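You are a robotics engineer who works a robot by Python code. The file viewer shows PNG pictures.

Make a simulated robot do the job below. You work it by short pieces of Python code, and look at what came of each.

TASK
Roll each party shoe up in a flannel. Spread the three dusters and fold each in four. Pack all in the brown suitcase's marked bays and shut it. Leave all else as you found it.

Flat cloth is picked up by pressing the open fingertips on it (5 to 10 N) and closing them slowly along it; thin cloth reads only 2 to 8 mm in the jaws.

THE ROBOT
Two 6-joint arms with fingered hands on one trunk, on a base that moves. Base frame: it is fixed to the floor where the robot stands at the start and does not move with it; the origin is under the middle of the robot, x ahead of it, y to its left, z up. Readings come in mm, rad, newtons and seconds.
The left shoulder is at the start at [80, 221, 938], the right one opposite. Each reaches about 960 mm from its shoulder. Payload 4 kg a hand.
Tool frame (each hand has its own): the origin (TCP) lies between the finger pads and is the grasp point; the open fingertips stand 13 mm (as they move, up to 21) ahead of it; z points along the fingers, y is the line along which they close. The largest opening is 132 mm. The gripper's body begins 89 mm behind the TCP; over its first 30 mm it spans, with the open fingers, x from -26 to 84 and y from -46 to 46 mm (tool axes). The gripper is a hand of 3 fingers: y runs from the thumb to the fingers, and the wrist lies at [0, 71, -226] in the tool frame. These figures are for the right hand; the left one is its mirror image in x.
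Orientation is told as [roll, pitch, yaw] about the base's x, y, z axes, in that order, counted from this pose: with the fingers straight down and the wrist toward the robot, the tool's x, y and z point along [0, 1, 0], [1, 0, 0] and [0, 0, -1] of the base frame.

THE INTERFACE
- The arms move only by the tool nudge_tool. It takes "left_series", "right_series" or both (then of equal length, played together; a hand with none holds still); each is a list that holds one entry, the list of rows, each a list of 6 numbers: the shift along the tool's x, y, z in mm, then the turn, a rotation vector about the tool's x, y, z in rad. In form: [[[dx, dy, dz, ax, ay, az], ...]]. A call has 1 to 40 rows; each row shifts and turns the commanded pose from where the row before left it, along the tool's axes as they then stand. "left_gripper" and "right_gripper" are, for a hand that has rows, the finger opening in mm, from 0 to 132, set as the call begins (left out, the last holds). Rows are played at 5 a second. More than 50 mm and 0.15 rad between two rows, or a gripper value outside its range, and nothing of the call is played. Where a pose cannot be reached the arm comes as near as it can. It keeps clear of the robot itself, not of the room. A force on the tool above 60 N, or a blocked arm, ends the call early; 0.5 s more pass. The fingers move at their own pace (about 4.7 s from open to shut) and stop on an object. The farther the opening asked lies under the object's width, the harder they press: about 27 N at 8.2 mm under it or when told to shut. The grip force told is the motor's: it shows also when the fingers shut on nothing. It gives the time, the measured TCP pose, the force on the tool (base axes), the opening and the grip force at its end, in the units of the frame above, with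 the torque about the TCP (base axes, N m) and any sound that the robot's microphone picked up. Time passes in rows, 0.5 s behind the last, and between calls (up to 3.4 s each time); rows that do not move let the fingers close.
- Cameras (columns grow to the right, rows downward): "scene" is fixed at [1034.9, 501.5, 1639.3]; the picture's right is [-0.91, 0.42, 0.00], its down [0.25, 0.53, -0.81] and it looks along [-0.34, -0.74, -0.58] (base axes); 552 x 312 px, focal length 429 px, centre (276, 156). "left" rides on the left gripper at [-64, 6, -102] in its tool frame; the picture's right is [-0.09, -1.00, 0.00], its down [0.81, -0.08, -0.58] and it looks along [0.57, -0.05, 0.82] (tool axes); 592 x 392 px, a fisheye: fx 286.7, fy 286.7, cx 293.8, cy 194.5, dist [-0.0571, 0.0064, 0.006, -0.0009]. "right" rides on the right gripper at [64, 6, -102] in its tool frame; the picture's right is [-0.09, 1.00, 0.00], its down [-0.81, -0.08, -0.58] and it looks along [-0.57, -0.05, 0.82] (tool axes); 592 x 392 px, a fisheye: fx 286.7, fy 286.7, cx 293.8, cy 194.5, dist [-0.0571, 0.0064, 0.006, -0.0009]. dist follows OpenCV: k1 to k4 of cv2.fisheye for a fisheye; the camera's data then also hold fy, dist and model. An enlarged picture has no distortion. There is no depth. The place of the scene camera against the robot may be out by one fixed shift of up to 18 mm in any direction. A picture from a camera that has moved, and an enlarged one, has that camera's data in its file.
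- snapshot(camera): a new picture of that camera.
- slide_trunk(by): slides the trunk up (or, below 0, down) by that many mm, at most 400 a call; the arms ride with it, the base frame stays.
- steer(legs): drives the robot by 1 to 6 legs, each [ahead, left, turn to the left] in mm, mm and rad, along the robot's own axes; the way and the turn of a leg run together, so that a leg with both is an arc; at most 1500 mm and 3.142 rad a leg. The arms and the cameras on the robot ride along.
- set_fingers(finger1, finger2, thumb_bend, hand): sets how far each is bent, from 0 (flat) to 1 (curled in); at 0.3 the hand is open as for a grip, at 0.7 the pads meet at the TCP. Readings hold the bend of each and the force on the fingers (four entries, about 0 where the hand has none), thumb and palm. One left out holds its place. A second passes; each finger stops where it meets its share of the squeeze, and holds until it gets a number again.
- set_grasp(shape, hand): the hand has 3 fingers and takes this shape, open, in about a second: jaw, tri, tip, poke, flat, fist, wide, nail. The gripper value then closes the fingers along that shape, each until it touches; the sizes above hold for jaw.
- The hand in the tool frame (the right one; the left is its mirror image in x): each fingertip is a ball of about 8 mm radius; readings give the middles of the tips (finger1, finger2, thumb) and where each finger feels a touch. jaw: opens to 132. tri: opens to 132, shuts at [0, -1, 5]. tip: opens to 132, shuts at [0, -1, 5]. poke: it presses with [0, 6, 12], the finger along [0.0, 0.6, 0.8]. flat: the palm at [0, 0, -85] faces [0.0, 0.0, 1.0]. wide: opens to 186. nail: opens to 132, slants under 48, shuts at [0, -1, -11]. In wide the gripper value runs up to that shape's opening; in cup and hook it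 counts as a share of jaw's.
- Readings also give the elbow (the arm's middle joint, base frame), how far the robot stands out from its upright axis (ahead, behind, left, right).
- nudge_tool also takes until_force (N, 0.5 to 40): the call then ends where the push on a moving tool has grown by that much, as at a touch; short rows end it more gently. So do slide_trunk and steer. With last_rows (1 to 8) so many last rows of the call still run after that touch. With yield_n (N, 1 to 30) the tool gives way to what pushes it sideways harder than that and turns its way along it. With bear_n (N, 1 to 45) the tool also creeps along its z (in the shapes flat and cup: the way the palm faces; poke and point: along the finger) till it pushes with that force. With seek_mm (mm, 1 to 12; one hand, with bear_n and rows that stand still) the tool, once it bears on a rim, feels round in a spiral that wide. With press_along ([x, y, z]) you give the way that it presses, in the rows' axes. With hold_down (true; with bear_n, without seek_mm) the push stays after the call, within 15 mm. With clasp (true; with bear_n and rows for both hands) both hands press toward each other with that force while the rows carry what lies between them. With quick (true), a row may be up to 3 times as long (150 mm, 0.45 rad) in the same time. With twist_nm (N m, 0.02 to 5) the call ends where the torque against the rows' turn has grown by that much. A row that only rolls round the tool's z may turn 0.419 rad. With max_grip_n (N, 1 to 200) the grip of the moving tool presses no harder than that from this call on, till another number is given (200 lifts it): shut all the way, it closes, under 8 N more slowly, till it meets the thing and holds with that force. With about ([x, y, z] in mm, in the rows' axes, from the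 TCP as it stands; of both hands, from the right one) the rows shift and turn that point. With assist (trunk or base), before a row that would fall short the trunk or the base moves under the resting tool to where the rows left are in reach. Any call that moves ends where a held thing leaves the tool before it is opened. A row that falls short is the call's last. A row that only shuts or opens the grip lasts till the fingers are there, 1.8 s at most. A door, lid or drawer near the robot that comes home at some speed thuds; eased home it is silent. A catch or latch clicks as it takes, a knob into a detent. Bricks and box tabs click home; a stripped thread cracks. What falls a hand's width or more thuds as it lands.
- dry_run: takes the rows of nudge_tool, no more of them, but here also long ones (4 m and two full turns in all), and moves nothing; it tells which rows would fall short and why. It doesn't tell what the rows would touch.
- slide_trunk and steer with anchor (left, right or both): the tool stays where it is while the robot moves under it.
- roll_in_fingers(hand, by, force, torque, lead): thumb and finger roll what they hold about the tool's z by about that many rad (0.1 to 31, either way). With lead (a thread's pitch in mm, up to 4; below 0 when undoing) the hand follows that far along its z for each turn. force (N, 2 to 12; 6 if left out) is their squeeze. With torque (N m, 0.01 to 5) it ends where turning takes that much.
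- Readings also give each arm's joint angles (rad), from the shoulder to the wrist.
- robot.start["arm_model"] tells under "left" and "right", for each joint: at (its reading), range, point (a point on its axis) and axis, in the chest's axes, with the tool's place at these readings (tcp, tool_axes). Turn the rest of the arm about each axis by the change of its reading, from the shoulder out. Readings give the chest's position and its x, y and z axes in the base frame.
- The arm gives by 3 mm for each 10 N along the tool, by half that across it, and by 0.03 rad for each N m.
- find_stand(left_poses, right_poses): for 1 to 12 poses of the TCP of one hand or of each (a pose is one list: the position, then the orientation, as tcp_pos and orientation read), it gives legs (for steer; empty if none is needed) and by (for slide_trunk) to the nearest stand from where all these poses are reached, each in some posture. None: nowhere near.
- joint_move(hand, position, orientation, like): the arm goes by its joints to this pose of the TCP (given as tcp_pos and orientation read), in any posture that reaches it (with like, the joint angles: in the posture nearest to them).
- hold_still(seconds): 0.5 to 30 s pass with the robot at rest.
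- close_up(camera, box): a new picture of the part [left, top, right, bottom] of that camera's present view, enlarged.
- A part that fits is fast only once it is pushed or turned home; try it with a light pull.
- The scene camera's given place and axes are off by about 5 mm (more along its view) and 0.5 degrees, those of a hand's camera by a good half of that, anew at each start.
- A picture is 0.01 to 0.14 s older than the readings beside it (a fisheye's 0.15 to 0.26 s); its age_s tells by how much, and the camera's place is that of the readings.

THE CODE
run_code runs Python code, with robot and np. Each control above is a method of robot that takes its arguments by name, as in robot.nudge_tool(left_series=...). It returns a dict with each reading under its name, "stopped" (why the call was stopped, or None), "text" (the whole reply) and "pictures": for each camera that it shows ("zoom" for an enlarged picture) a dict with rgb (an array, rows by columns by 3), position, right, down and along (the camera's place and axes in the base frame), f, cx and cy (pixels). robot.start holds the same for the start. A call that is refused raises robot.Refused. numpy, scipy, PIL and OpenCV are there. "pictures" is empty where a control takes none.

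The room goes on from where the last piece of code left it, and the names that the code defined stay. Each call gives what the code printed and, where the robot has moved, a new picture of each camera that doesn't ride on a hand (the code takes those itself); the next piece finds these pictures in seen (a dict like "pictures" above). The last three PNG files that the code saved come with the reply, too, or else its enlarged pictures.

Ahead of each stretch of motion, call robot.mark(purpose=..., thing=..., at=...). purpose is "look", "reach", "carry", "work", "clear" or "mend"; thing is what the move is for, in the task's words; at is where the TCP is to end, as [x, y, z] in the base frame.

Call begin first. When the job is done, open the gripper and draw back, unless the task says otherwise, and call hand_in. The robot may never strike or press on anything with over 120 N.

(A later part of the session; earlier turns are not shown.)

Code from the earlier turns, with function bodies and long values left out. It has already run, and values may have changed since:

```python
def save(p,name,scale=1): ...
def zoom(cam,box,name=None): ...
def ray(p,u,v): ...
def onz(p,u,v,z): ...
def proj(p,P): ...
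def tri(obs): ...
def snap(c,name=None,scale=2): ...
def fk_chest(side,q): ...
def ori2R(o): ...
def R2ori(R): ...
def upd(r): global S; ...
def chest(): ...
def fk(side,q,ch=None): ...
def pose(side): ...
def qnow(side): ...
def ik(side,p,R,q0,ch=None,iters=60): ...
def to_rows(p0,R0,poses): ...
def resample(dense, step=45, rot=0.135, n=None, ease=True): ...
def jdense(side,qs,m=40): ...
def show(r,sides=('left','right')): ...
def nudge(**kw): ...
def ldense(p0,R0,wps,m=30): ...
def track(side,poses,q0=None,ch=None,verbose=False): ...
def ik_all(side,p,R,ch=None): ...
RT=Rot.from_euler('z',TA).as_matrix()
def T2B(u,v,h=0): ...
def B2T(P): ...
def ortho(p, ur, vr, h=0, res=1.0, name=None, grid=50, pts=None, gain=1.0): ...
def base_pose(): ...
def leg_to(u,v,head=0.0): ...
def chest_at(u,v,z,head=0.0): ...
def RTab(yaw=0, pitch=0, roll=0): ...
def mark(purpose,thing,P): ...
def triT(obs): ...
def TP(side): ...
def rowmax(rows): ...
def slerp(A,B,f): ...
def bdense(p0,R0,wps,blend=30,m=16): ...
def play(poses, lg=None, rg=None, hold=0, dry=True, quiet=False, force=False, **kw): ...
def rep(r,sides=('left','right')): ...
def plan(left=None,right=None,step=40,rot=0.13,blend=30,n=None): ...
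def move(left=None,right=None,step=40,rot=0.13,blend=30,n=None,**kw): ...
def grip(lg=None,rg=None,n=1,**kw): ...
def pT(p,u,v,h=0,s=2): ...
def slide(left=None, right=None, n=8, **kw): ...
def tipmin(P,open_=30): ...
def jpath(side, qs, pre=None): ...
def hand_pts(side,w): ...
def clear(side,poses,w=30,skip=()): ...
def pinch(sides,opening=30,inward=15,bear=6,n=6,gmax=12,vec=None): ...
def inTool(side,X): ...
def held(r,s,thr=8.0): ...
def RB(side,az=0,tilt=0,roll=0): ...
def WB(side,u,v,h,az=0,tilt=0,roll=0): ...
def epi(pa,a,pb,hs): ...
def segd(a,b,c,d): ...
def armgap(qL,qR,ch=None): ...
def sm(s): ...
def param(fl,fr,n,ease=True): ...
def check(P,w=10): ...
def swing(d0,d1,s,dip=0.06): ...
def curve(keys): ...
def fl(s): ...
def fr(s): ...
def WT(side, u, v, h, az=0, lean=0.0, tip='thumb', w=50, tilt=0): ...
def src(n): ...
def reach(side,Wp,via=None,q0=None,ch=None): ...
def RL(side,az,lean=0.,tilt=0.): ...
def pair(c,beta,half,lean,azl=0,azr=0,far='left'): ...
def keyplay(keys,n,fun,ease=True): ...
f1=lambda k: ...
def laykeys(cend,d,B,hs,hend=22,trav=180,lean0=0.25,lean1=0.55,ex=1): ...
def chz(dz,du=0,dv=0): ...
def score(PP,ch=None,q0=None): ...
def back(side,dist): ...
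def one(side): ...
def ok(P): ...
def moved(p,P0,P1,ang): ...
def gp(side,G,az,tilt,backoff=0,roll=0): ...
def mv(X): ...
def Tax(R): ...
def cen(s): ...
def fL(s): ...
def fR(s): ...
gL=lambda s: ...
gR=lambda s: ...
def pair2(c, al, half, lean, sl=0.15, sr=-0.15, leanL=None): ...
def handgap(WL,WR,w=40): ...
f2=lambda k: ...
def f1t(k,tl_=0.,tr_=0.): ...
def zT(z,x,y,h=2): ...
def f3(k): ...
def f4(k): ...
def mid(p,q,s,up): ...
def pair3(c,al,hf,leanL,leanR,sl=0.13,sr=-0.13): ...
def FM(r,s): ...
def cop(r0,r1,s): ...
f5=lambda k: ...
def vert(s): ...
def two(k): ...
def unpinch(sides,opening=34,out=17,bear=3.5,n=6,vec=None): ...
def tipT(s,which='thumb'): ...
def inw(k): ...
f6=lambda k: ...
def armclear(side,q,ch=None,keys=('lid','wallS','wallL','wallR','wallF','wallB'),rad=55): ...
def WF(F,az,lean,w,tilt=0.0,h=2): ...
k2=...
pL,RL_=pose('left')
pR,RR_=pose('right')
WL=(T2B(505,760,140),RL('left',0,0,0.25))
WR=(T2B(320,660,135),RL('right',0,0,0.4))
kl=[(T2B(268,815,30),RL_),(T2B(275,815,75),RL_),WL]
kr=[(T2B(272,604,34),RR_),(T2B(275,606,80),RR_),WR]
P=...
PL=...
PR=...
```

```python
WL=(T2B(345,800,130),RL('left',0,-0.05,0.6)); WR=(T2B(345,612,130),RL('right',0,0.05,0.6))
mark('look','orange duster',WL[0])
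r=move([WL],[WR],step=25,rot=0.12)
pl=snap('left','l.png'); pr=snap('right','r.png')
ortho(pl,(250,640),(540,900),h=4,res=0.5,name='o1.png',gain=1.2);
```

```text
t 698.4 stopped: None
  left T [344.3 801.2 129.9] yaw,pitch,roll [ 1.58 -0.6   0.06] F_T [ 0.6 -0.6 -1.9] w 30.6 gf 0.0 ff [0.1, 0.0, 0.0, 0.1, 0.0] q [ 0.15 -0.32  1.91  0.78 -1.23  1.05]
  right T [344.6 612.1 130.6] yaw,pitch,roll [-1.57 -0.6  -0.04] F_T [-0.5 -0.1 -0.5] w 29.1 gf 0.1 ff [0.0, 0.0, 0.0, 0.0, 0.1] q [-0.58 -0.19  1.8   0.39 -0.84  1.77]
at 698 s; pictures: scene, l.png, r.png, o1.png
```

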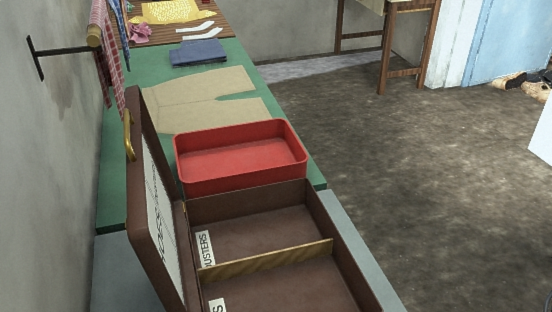

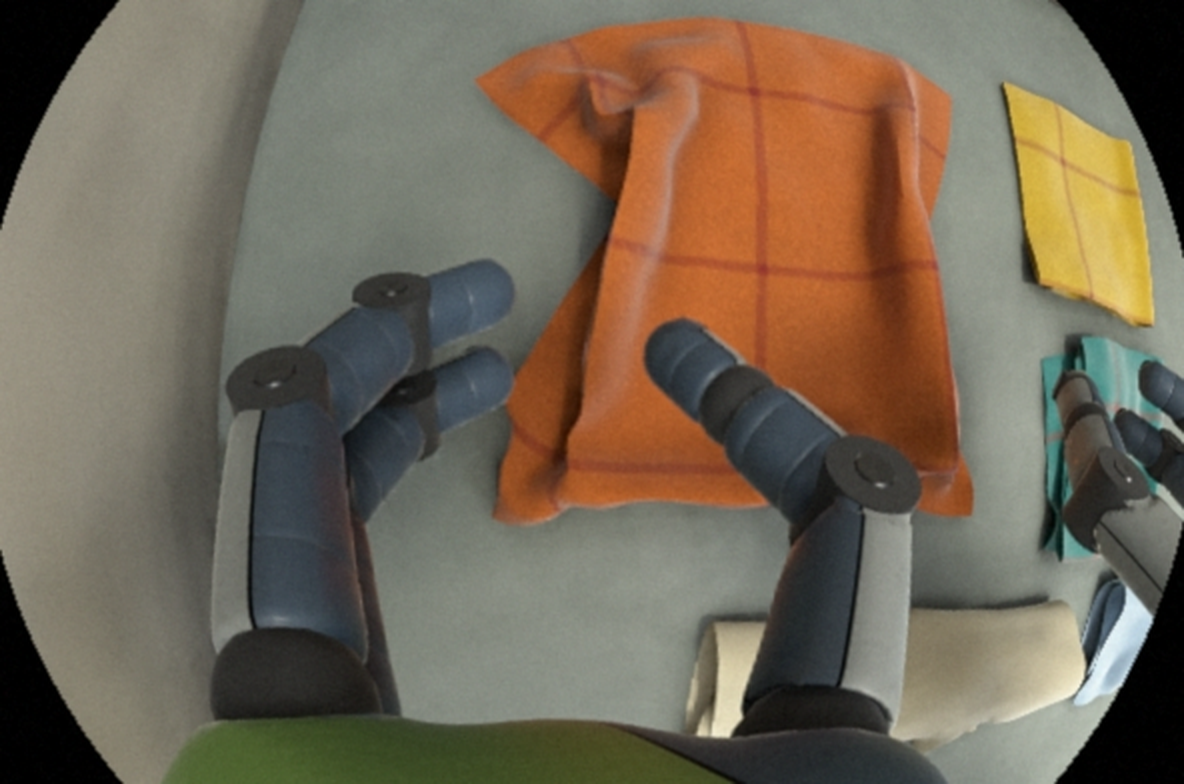

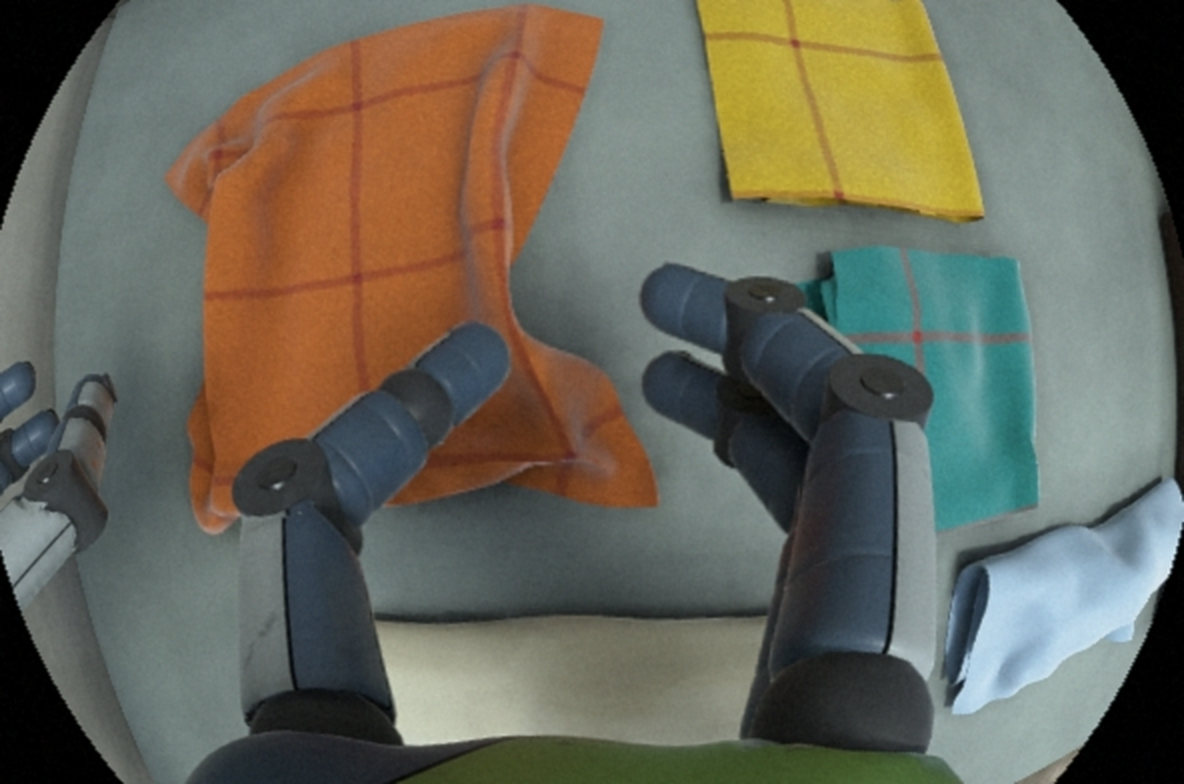

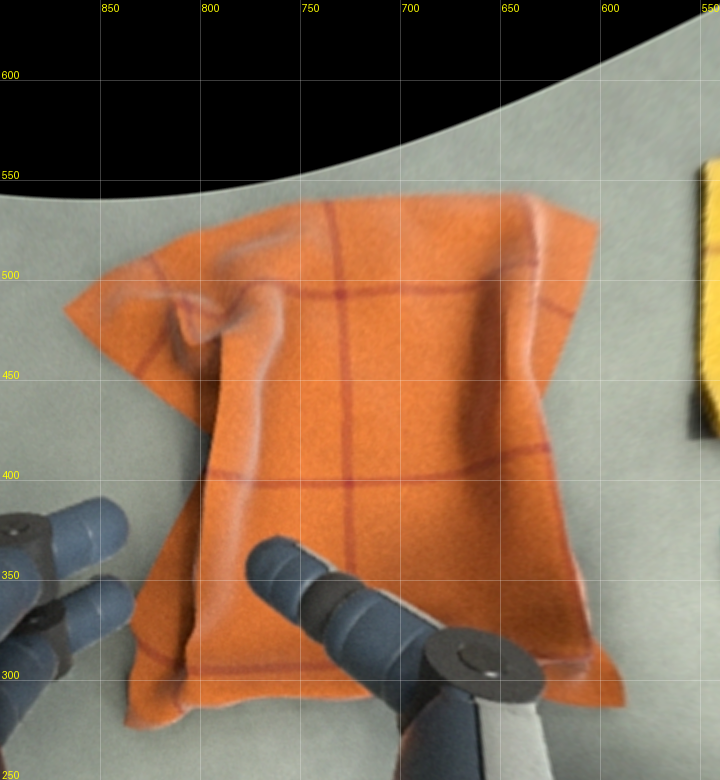

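```python
for nm,a,b in [('S',(476,80),(166,178)),('R',(951,97),(603,19)),('P',(972,515),(657,506)),('Q',(493,517),(200,527))]:
    print(nm,triT([(pl,a[0]/2,a[1]/2),(pr,b[0]/2,b[1]/2)]),pT(pl,*a,2),pT(pr,*b,2))
dzt=-65
def TH(side,u,v,h,az=0,tilt=0.3,lean=0.3,w=30): return WT(side,u,v,h,az,lean,'thumb',w,tilt)
WL=TH('left',485,851,14,0,0.35); WR=TH('right',299,600,14,0,0.2)
WL2=TH('left',548,854,2,0,0.35); WR2=TH('right',287,594,2,0,0.2)
up=lambda W,d:(W[0]+np.array([0,0,d]),W[1])
P=plan([up(WL,-dzt)],[up(WR,-dzt)],step=25); check(P,30)
q={s:track(s,P[s])[0][-1] for s in P}; print(score({'left':[WL,WL2],'right':[WR,WR2]},chz(dzt),q),clear('left',[WL,WL2],30))
```

```text
S (array([491.4, 871.4,  -8.8]), array([1.4, 1.4])) [486.7 868.6   2. ] [483.5 859.9   2. ]
R (array([536.6, 590.5,  -9.3]), array([1., 1.])) [529.2 599.2   2. ] [526.9 591.4   2. ]
P (array([284.8, 587.4,   4.6]), array([2.4, 2.4])) [286.7 585.7   2. ] [281.8 587.    2. ]
Q (array([275.6, 838.7,  -1.4]), array([0.9, 0.9])) [277.4 838.2   2. ] [275.6 835.9   2. ]
left ik 0.0 end q [ 0.12  0.19  1.38  0.45 -1.29  1.32] {} rowmax [22.537  0.051]
right ik 0.0 end q [-0.59 -0.07  1.71  0.23 -1.26  2.09] {} rowmax [9.567 0.068]
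armgap 197.0
every row is in reach
{'left': (0.0, 'q5', 1.29, 'q6', 1.32, 'elb', 1.06), 'right': (0.0, 'q5', 1.26, 'q6', 2.09, 'elb', 1.71)} {}
at 698 s; pictures: scene
```

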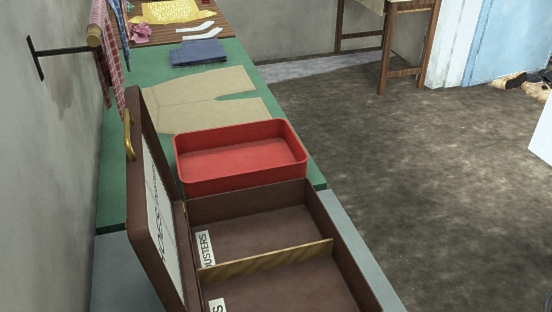

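```python
mark('reach','orange duster',WL[0])
r=play(P,quiet=True)
r=upd(robot.slide_trunk(by=dzt)); rep(r); print(tipT('left'),tipT('right'))
pl=snap('left','l.png'); pr=snap('right','r.png')
```

```text
t 702.0 stopped: None
  left T [481.6 871.3  32.3] yaw,pitch,roll [ 1.68 -0.34  0.31] F_T [ 0.6 -0.3 -1.8] w 30.6 gf 0.2 ff [0.1, 0.0, 0.0, 0.0, 0.0] q [ 0.12  0.18  1.4   0.46 -1.3   1.31]
  right T [297.3 578.5  32.7] yaw,pitch,roll [-1.63 -0.2  -0.31] F_T [-0.5 -0.7 -0.5] w 29.1 gf 0.0 ff [0.1, 0.0, 0.0, 0.0, 0.0] q [-0.6  -0.08  1.72  0.23 -1.26  2.09]
[485.162 849.678  21.821] [299.719 599.854  22.112]
at 702 s; pictures: scene, l.png, r.png
```

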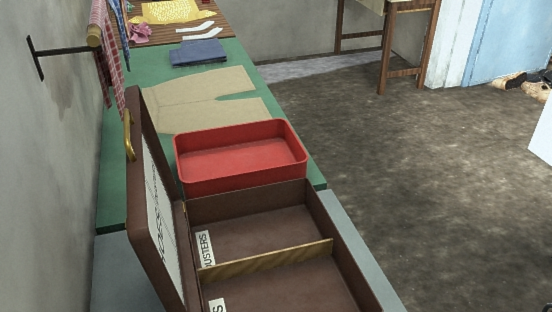

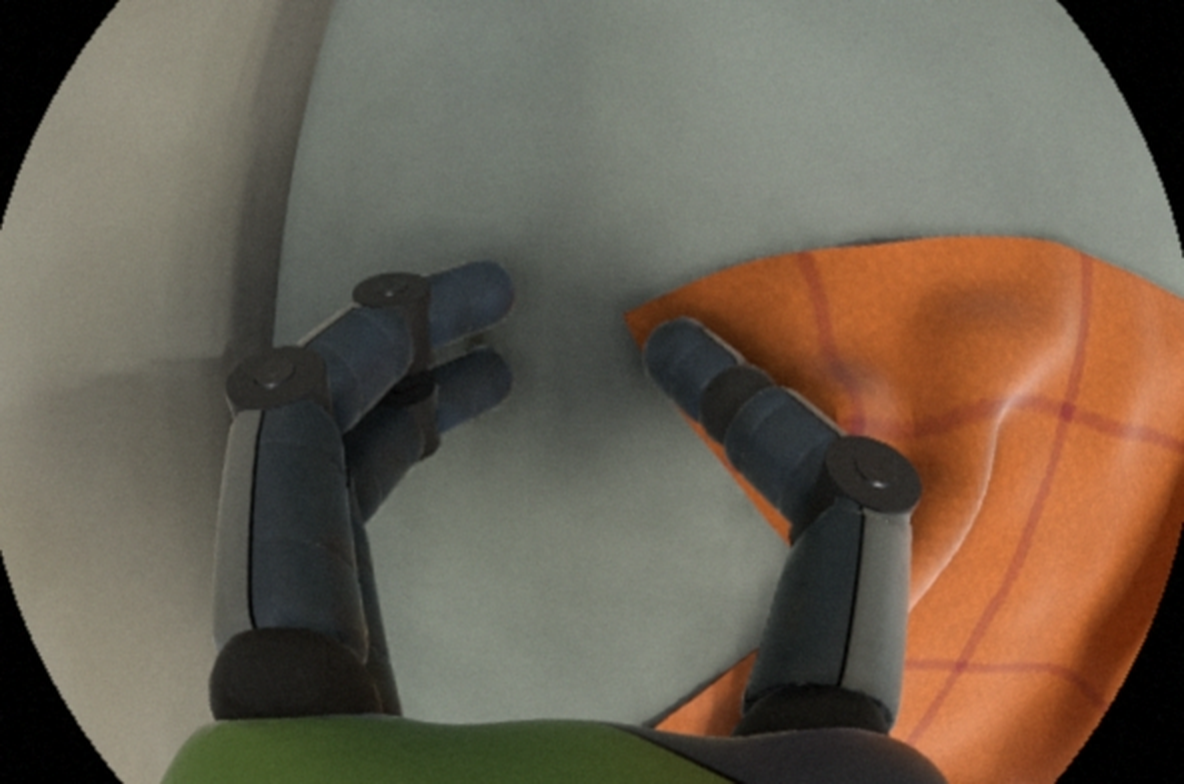

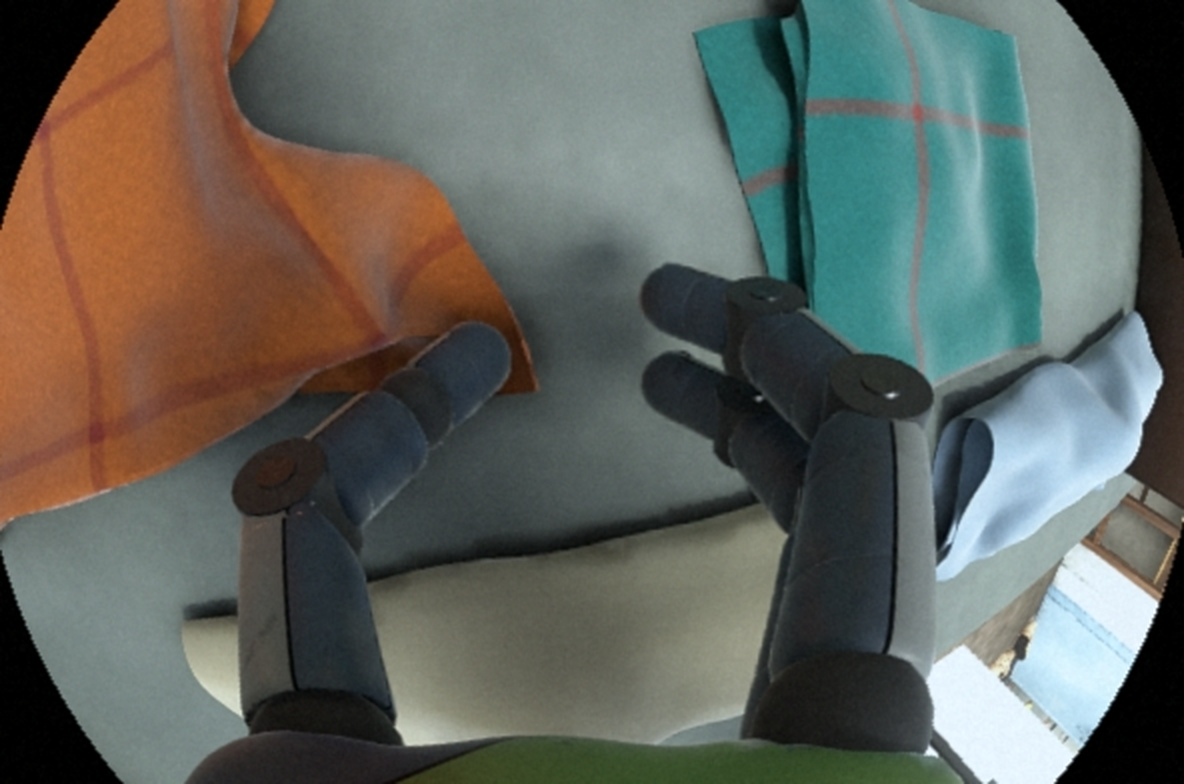

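```python
def drag2(dl,dr,n=8,bear=4,down=None):
    a={}
    if down: slide(left=None if dl is None else (0,0,-down[0]),right=None if dr is None else (0,0,-down[1]),n=2)
    for s,d in (('left',dl),('right',dr)):
        if d is None: continue
        dd=pose(s)[1].T@(RT@np.array([d[0],d[1],0.]))/n
        a[s+'_series']=[[[0.]*6]*2+[[float(x) for x in dd]+[0.]*3]*n]
    r=nudge(**a,bear_n=bear); rep(r,[s for s,d in (('left',dl),('right',dr)) if d is not None]); return r
mark('work','orange duster',pose('left')[0]+RT@np.array([62,4,-11.]))
r=drag2((62,4),(-13,-7),n=9,down=(11.5,11.5)); print(tipT('left'),tipT('right'))
pl=snap('left','l.png'); pr=snap('right','r.png')
```

```text
t 702.8 stopped: None
  left T [481.7 871.7  21.4] yaw,pitch,roll [ 1.68 -0.34  0.31] F_T [ 0.5 -0.3 -0.3] w 30.8 gf 0.0 ff [0.1, 0.1, 0.0, 0.0, 0.2] q [ 0.12  0.18  1.36  0.47 -1.27  1.3 ]
  right T [297.  579.2  22. ] yaw,pitch,roll [-1.63 -0.2  -0.31] F_T [-0.7 -0.2  2. ] w 29.1 gf 0.1 ff [0.1, 0.0, 0.1, 0.1, 0.4] q [-0.6  -0.08  1.69  0.23 -1.23  2.09]
  > right_touch: [-, -, [-5.5, -25.6, 15.4]]
t 705.5 stopped: None
  left T [543.3 874.5  21.6] yaw,pitch,roll [ 1.68 -0.34  0.31] F_T [-0.5 -0.1  1.2] w 29.2 gf 0.1 ff [0.0, 0.1, 0.0, 0.0, 2.0] q [ 0.11  0.37  1.09  0.47 -1.2   1.27]
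  right T [285.4 572.9  21.8] yaw,pitch,roll [-1.63 -0.2  -0.31] F_T [1.4 0.6 5.7] w 29.6 gf 0.0 ff [0.0, 0.0, 0.0, 0.0, 3.0] q [-0.6  -0.11  1.73  0.23 -1.22  2.09]
  > left_touch: [-, -, [5.0, -25.7, 14.9]]
  > right_touch: [-, -, [-5.4, -25.5, 14.9]]
[546.866 852.943  11.033] [287.872 594.216  11.213]
at 706 s; pictures: scene, l.png, r.png
```

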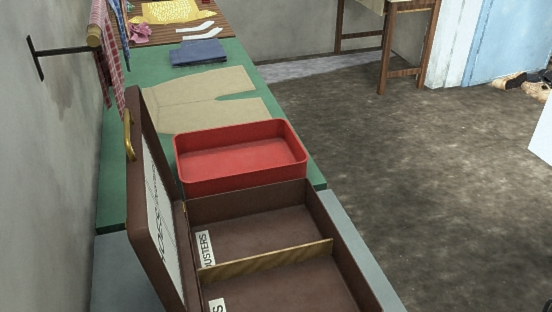

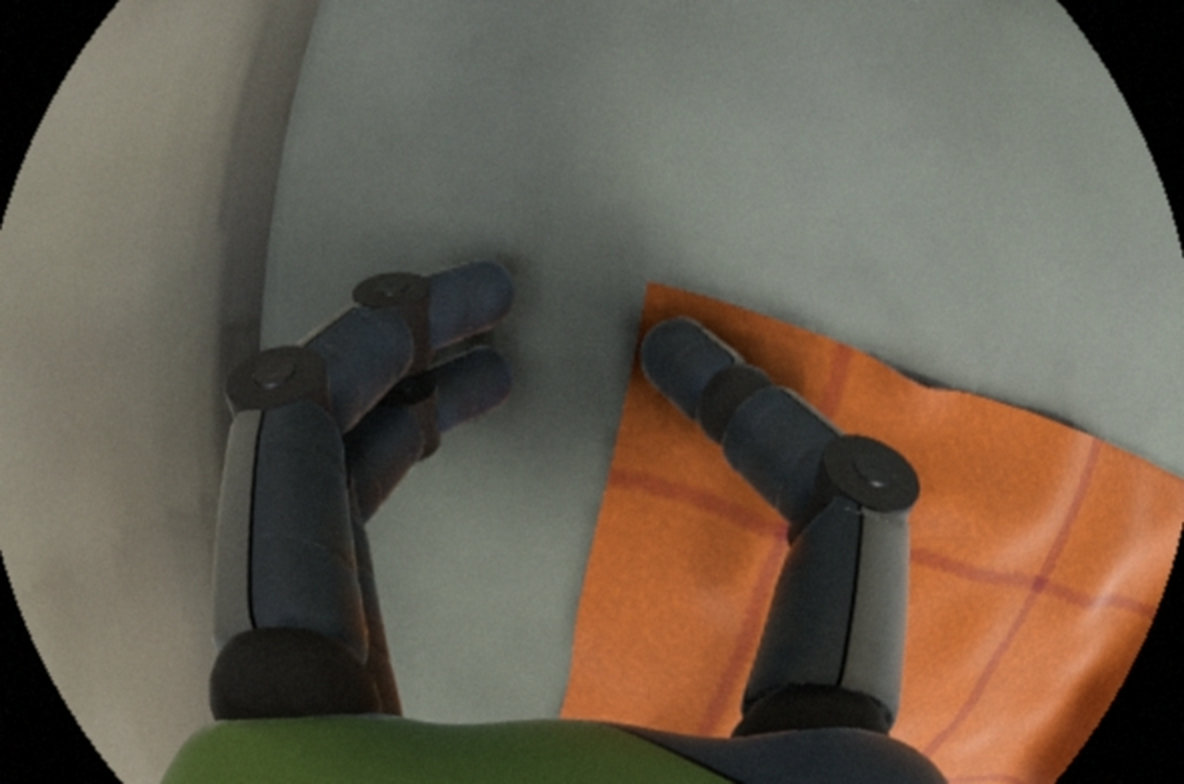

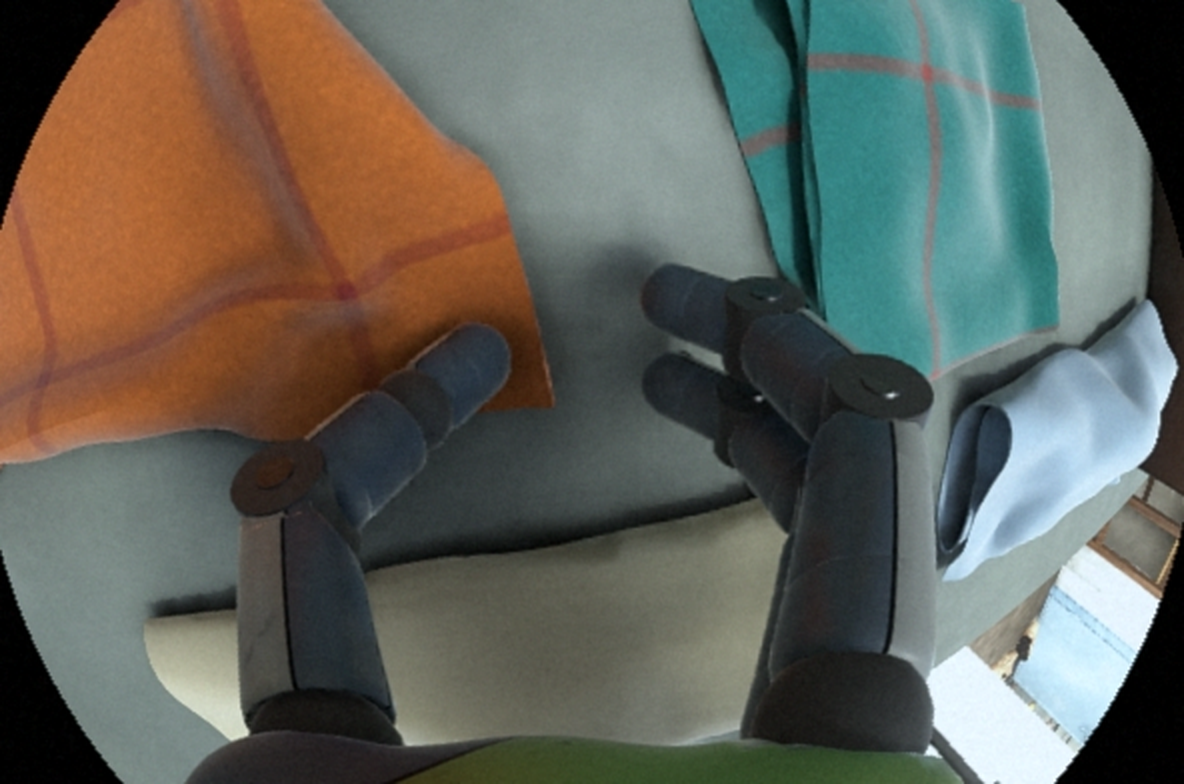

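```python
WL=TH('left',293,826,30,0,0.25); WR=TH('right',517,612,30,0,0.35)
kl=[up(pose('left'),30),(T2B(410,858,75),WL[1]),WL]; kr=[up(pose('right'),30),(T2B(410,582,75),WR[1]),WR]
P=plan(kl,kr,step=34,blend=22); check(P,30); print(min(handgap(a,b,30) for a,b in zip(P['left'],P['right'])))
mark('reach','orange duster',WL[0])
r=play(P)
pl=snap('left','l.png'); pr=snap('right','r.png')
```

```text
left ik 0.0 end q [ 0.1  -0.28  1.94  0.42 -1.46  1.42] {} rowmax [31.484  0.024]
right ik 0.0 end q [-0.42  0.4   1.12  0.26 -1.06  1.84] {} rowmax [28.676  0.032]
armgap 275.0
every row is in reach
108.8
t 708.3 stopped: None
  left T [291.2 847.3  48.7] yaw,pitch,roll [ 1.65 -0.24  0.31] F_T [ 1.1  0.2 -1. ] w 29.1 gf 0.0 ff [0.0, 0.0, 0.0, 0.0, 0.0] q [ 0.09 -0.28  1.95  0.42 -1.46  1.43]
  right T [512.8 589.3  44.8] yaw,pitch,roll [-1.67 -0.33 -0.32] F_T [-1.2 -0.9  0.1] w 30.6 gf 0.2 ff [0.0, 0.1, 0.0, 0.0, 0.0] q [-0.42  0.4   1.13  0.26 -1.07  1.84]
at 708 s; pictures: scene, l.png, r.png
```

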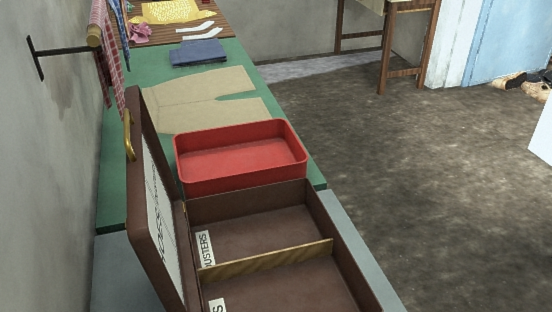

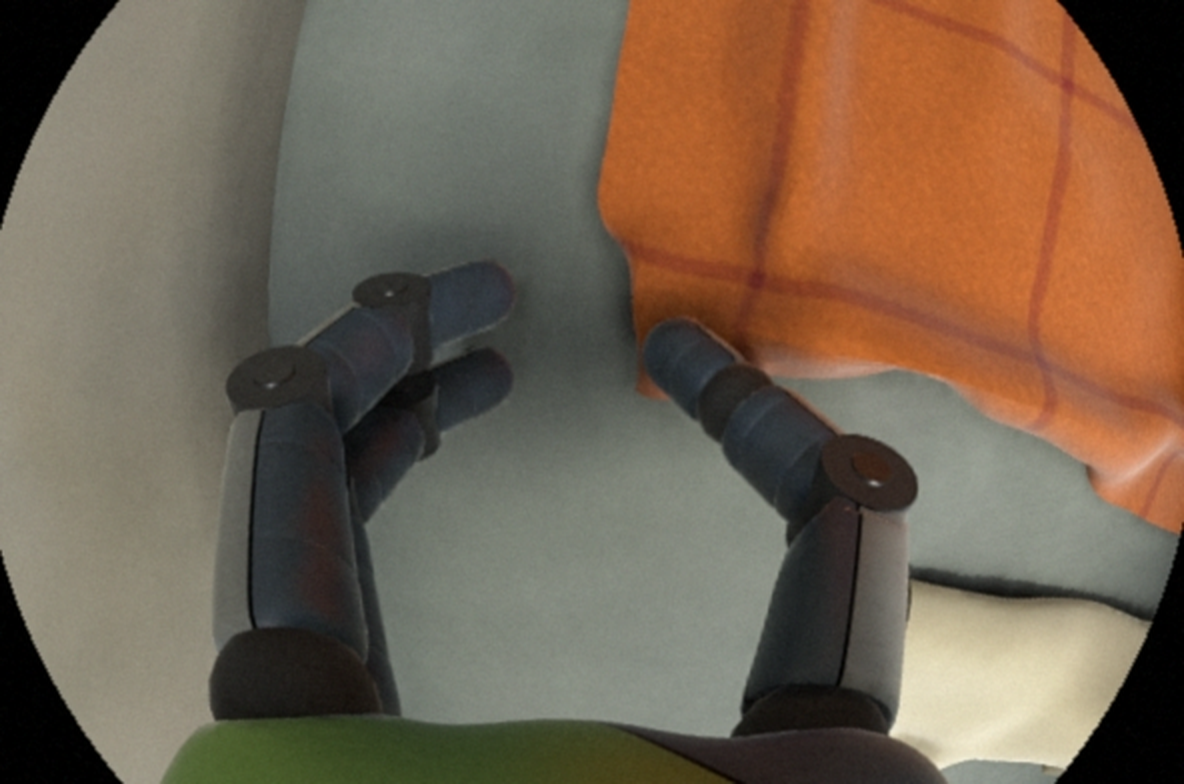

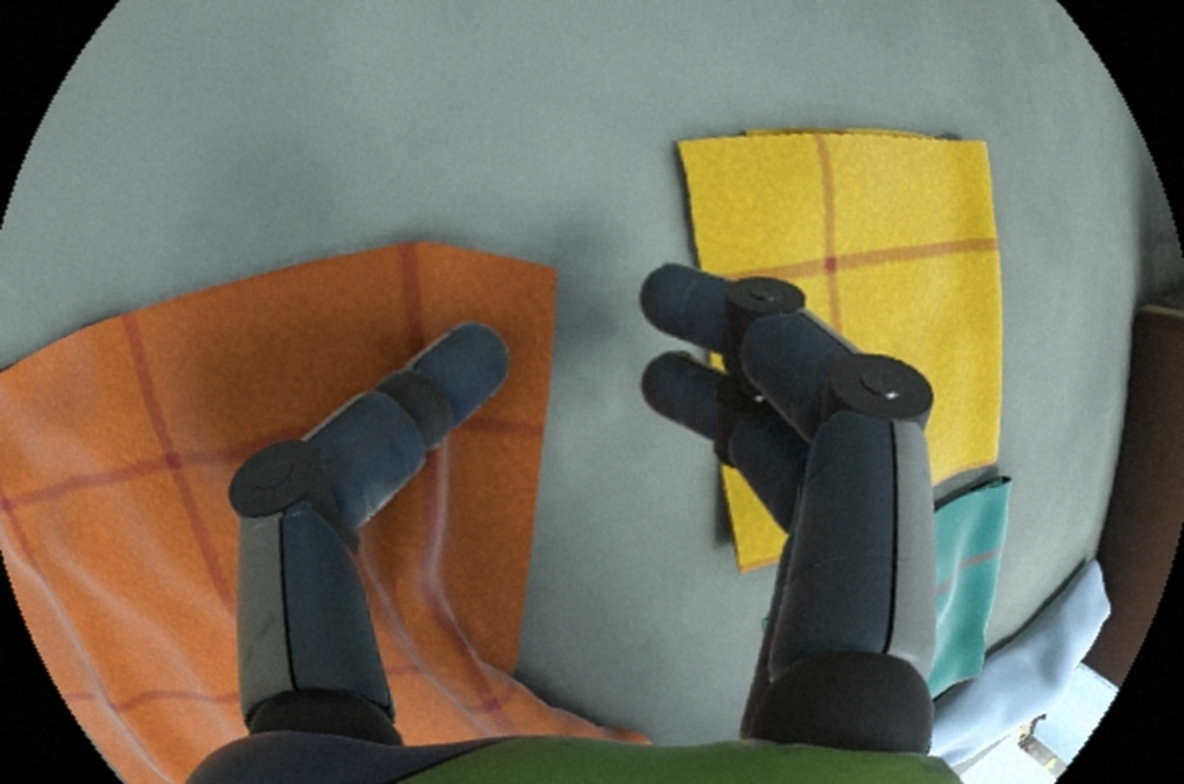

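```python
Qc=pT(pl,639,393,2); Rc=pT(pr,556,268,2); print(Qc,Rc,np.linalg.norm(Qc-Rc))
CL=Qc[:2]+[12,-12]; CR=Rc[:2]+[-13,13]
WL=TH('left',*CL,2.5,0,0.25); WR=TH('right',*CR,2.5,0,0.35)
mark('work','orange duster',WL[0])
r=move([up(WL,10),WL],[up(WR,10),WR],step=12,blend=5,quiet=True); print(tipT('left'),tipT('right'))
dl=np.array([291,854])-CL; dr=np.array([547,590])-CR; print(dl,dr,np.hypot(547-291,854-590))
r=drag2(dl,dr,n=6); print(tipT('left'),tipT('right'))
pl=snap('left','l.png'); pr=snap('right','r.png')
```

```text
[270.  840.6   2. ] [529.8 583.5   2. ] 365.5084814337418
[282.144 828.169  11.979] [516.664 596.434  11.124]
[ 9.  25.4] [30.2 -6.5] 367.7390379059585
t 711.9 stopped: None
  left T [287.  874.5  23.6] yaw,pitch,roll [ 1.64 -0.23  0.31] F_T [ 1.2 -0.9  1. ] w 29.2 gf 0.1 ff [0.0, 0.0, 0.0, 0.0, 0.1] q [ 0.2  -0.27  1.87  0.44 -1.45  1.3 ]
  right T [542.5 569.4  21.6] yaw,pitch,roll [-1.69 -0.33 -0.32] F_T [-1.1  0.   1.4] w 29.8 gf 0.1 ff [0.1, 0.1, 0.0, 0.0, 0.9] q [-0.36  0.48  0.92  0.31 -0.96  1.74]
  > right_touch: [-, -, [-4.8, -26.2, 15.4]]
[289.888 852.738  11.616] [546.627 590.718  11.482]
at 712 s; pictures: scene, l.png, r.png
```

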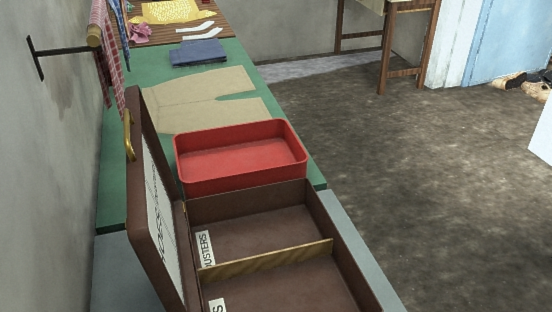

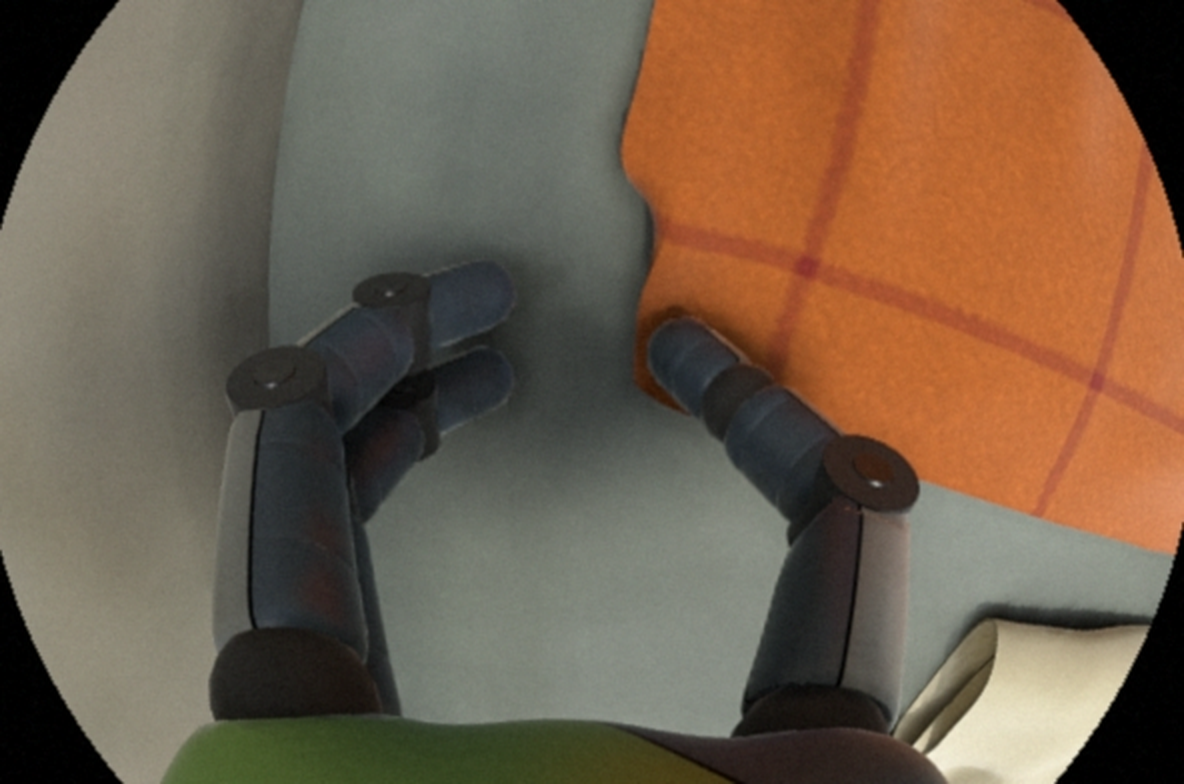

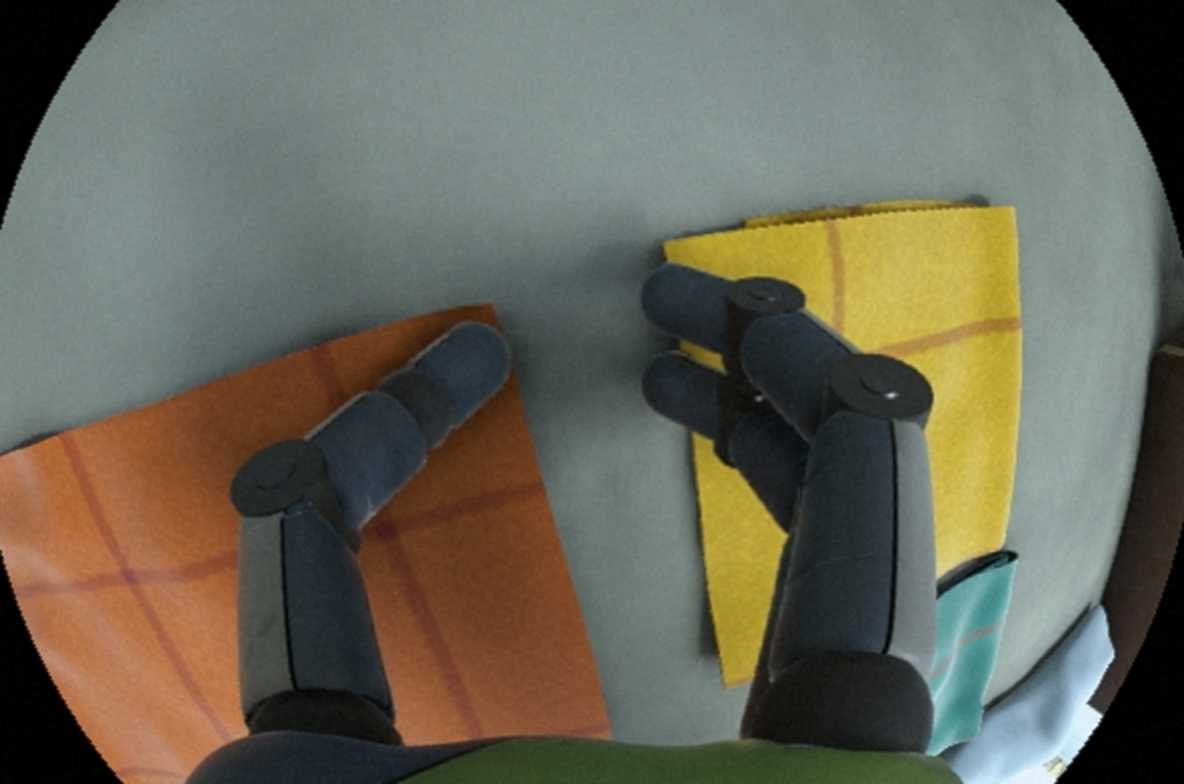

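```python
WL=(T2B(522,726,95),RL('left',0,0.02,0.12)); WR=(T2B(303,718,80),RL('right',0,0.02,0.1))
kl=[up(pose('left'),30),(T2B(470,830,90),RL('left',0,-0.12,0.2)),WL]; kr=[up(pose('right'),30),(T2B(350,600,85),RL('right',0,0.12,0.2)),WR]
P=plan(kl,kr,step=32,blend=40); check(P,38); print(min(handgap(a,b,38) for a,b in zip(P['left'],P['right'])))
mark('reach','orange duster',WL[0])
r=play(P,lg=38,rg=38)
pl=snap('left','l.png'); pr=snap('right','r.png')
ortho(pl,(230,620),(530,920),h=2,res=0.5,name='o1.png',gain=1.2);
```

```text
left ik 0.0 end q [-0.04  0.45  1.19  0.71 -1.5   1.57] {} rowmax [29.676  0.041]
right ik 0.1 end q [-0.7   0.11  1.62  0.48 -1.24  2.19] {} rowmax [30.974  0.041]
armgap 157.0
every row is in reach
86.3
t 714.9 stopped: None
  left T [521.8 725.3  94.9] yaw,pitch,roll [ 1.57 -0.12 -0.02] F_T [ 0.5  1.1 -1.8] w 38.9 gf 0.1 ff [0.0, 0.0, 0.0, 0.0, 0.0] q [-0.04  0.44  1.21  0.71 -1.51  1.57]
  right T [302.6 717.9  80.1] yaw,pitch,roll [-1.57 -0.1  -0.02] F_T [0.1 0.2 0.2] w 38.2 gf 0.1 ff [0.1, 0.0, 0.0, 0.0, 0.1] q [-0.7   0.11  1.64  0.48 -1.24  2.19]
at 715 s; pictures: scene, l.png, r.png, o1.png
```

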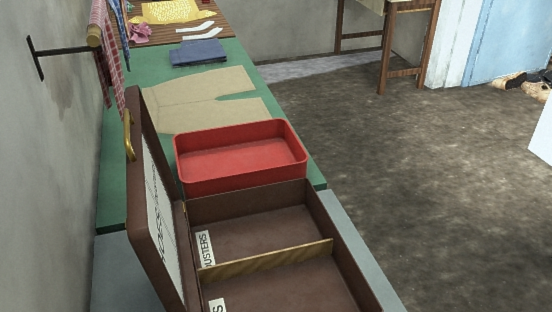

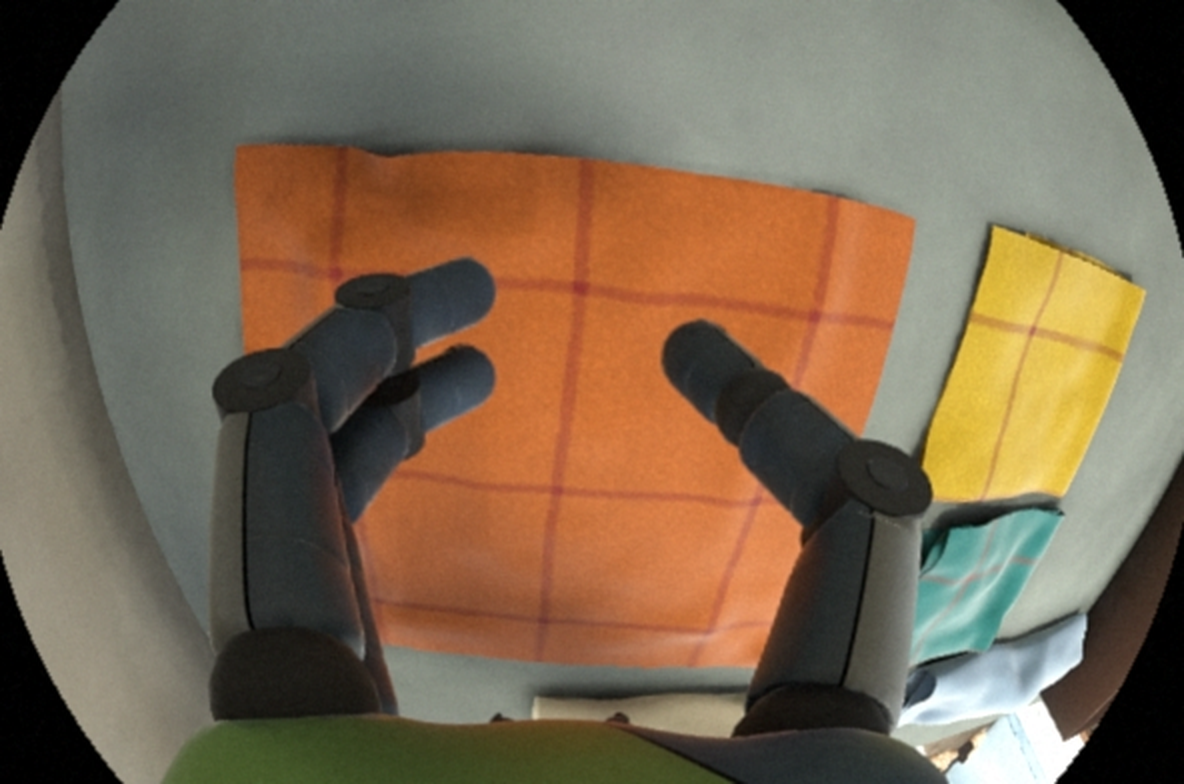

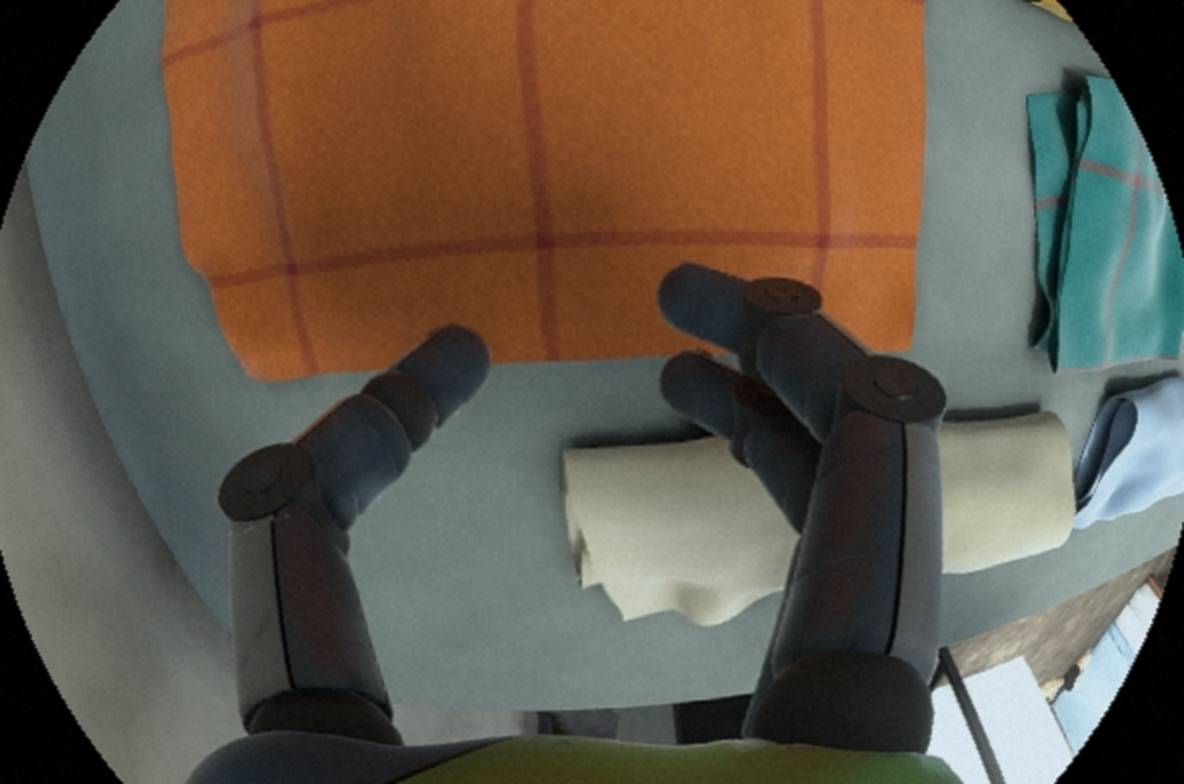

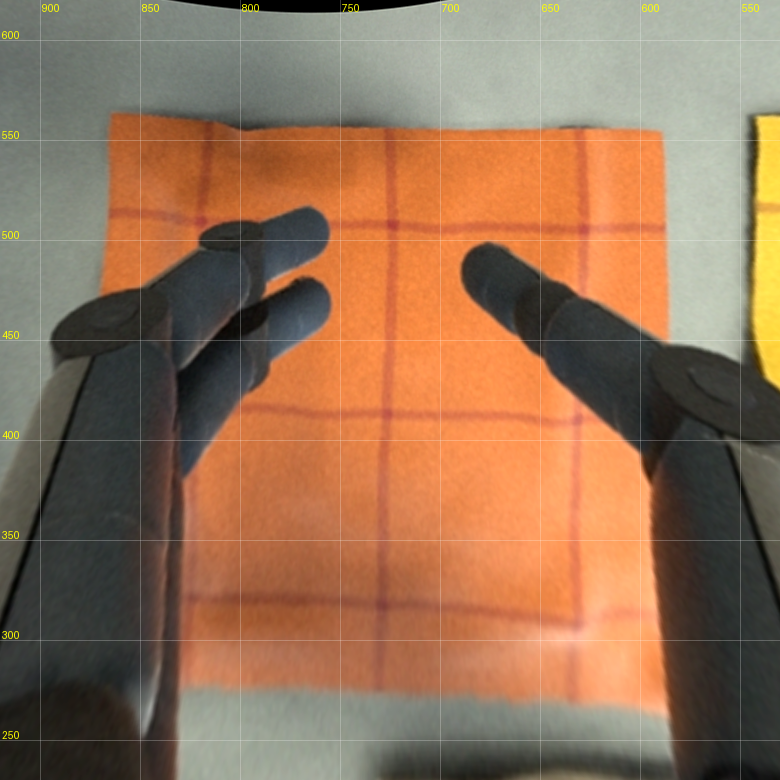

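```python
E1=pT(pl,586,160,2); D1=pT(pl,581,288,2); E2=pT(pr,551,361,2); D2=pT(pr,545,240,2); print(E1,D1,E2,D2)
az=np.arctan2(*(D1-D2)[[1,0]]); print(np.degrees(az))
WL=(T2B(E1[0]-26,(E1[1]+D1[1])/2,19),RL('left',az,0.015,0.02)); WR=(T2B(E2[0]+28,(E2[1]+D2[1])/2-1.5,19),RL('right',az,0.01,0.02))
P=plan([up(WL,25),WL],[up(WR,25),WR],step=22,rot=0.14,blend=15); check(P,38)
mark('reach','orange duster',WL[0])
r0=play(P,hold=2)
pl=snap('left','l.png'); pr=snap('right','r.png')
```

```text
[555.8 726.    2. ] [507.8 723.7   2. ] [263.7 733.7   2. ] [308.9 730.5   2. ]
-1.9580674292340283
left ik 0.1 end q [-0.04  0.64  0.64  0.74 -1.34  1.37] {} rowmax [19.117  0.039]
right ik 0.1 end q [-0.71  0.15  1.41  0.54 -1.1   2.17] {} rowmax [16.092  0.036]
armgap 157.0
every row is in reach
t 717.0 stopped: None
  left T [530.4 725.2  18.8] yaw,pitch,roll [ 1.54 -0.02 -0.02] F_T [ 1.2  0.7 -1.3] w 38.9 gf 0.1 ff [0.0, 0.1, 0.0, 0.0, 0.1] q [-0.04  0.62  0.68  0.74 -1.34  1.38]
  right T [292.1 730.3  19.2] yaw,pitch,roll [-1.61 -0.02 -0.01] F_T [-0.1 -0.2  0.3] w 38.2 gf 0.1 ff [0.1, 0.1, 0.1, 0.0, 0.0] q [-0.71  0.14  1.42  0.53 -1.1   2.18]
  > left_mean force: [1.2, 0.56, -1.3]
  > right_mean force: [-0.13, 0.1, 0.14]
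at 717 s; pictures: scene, l.png, r.png
```

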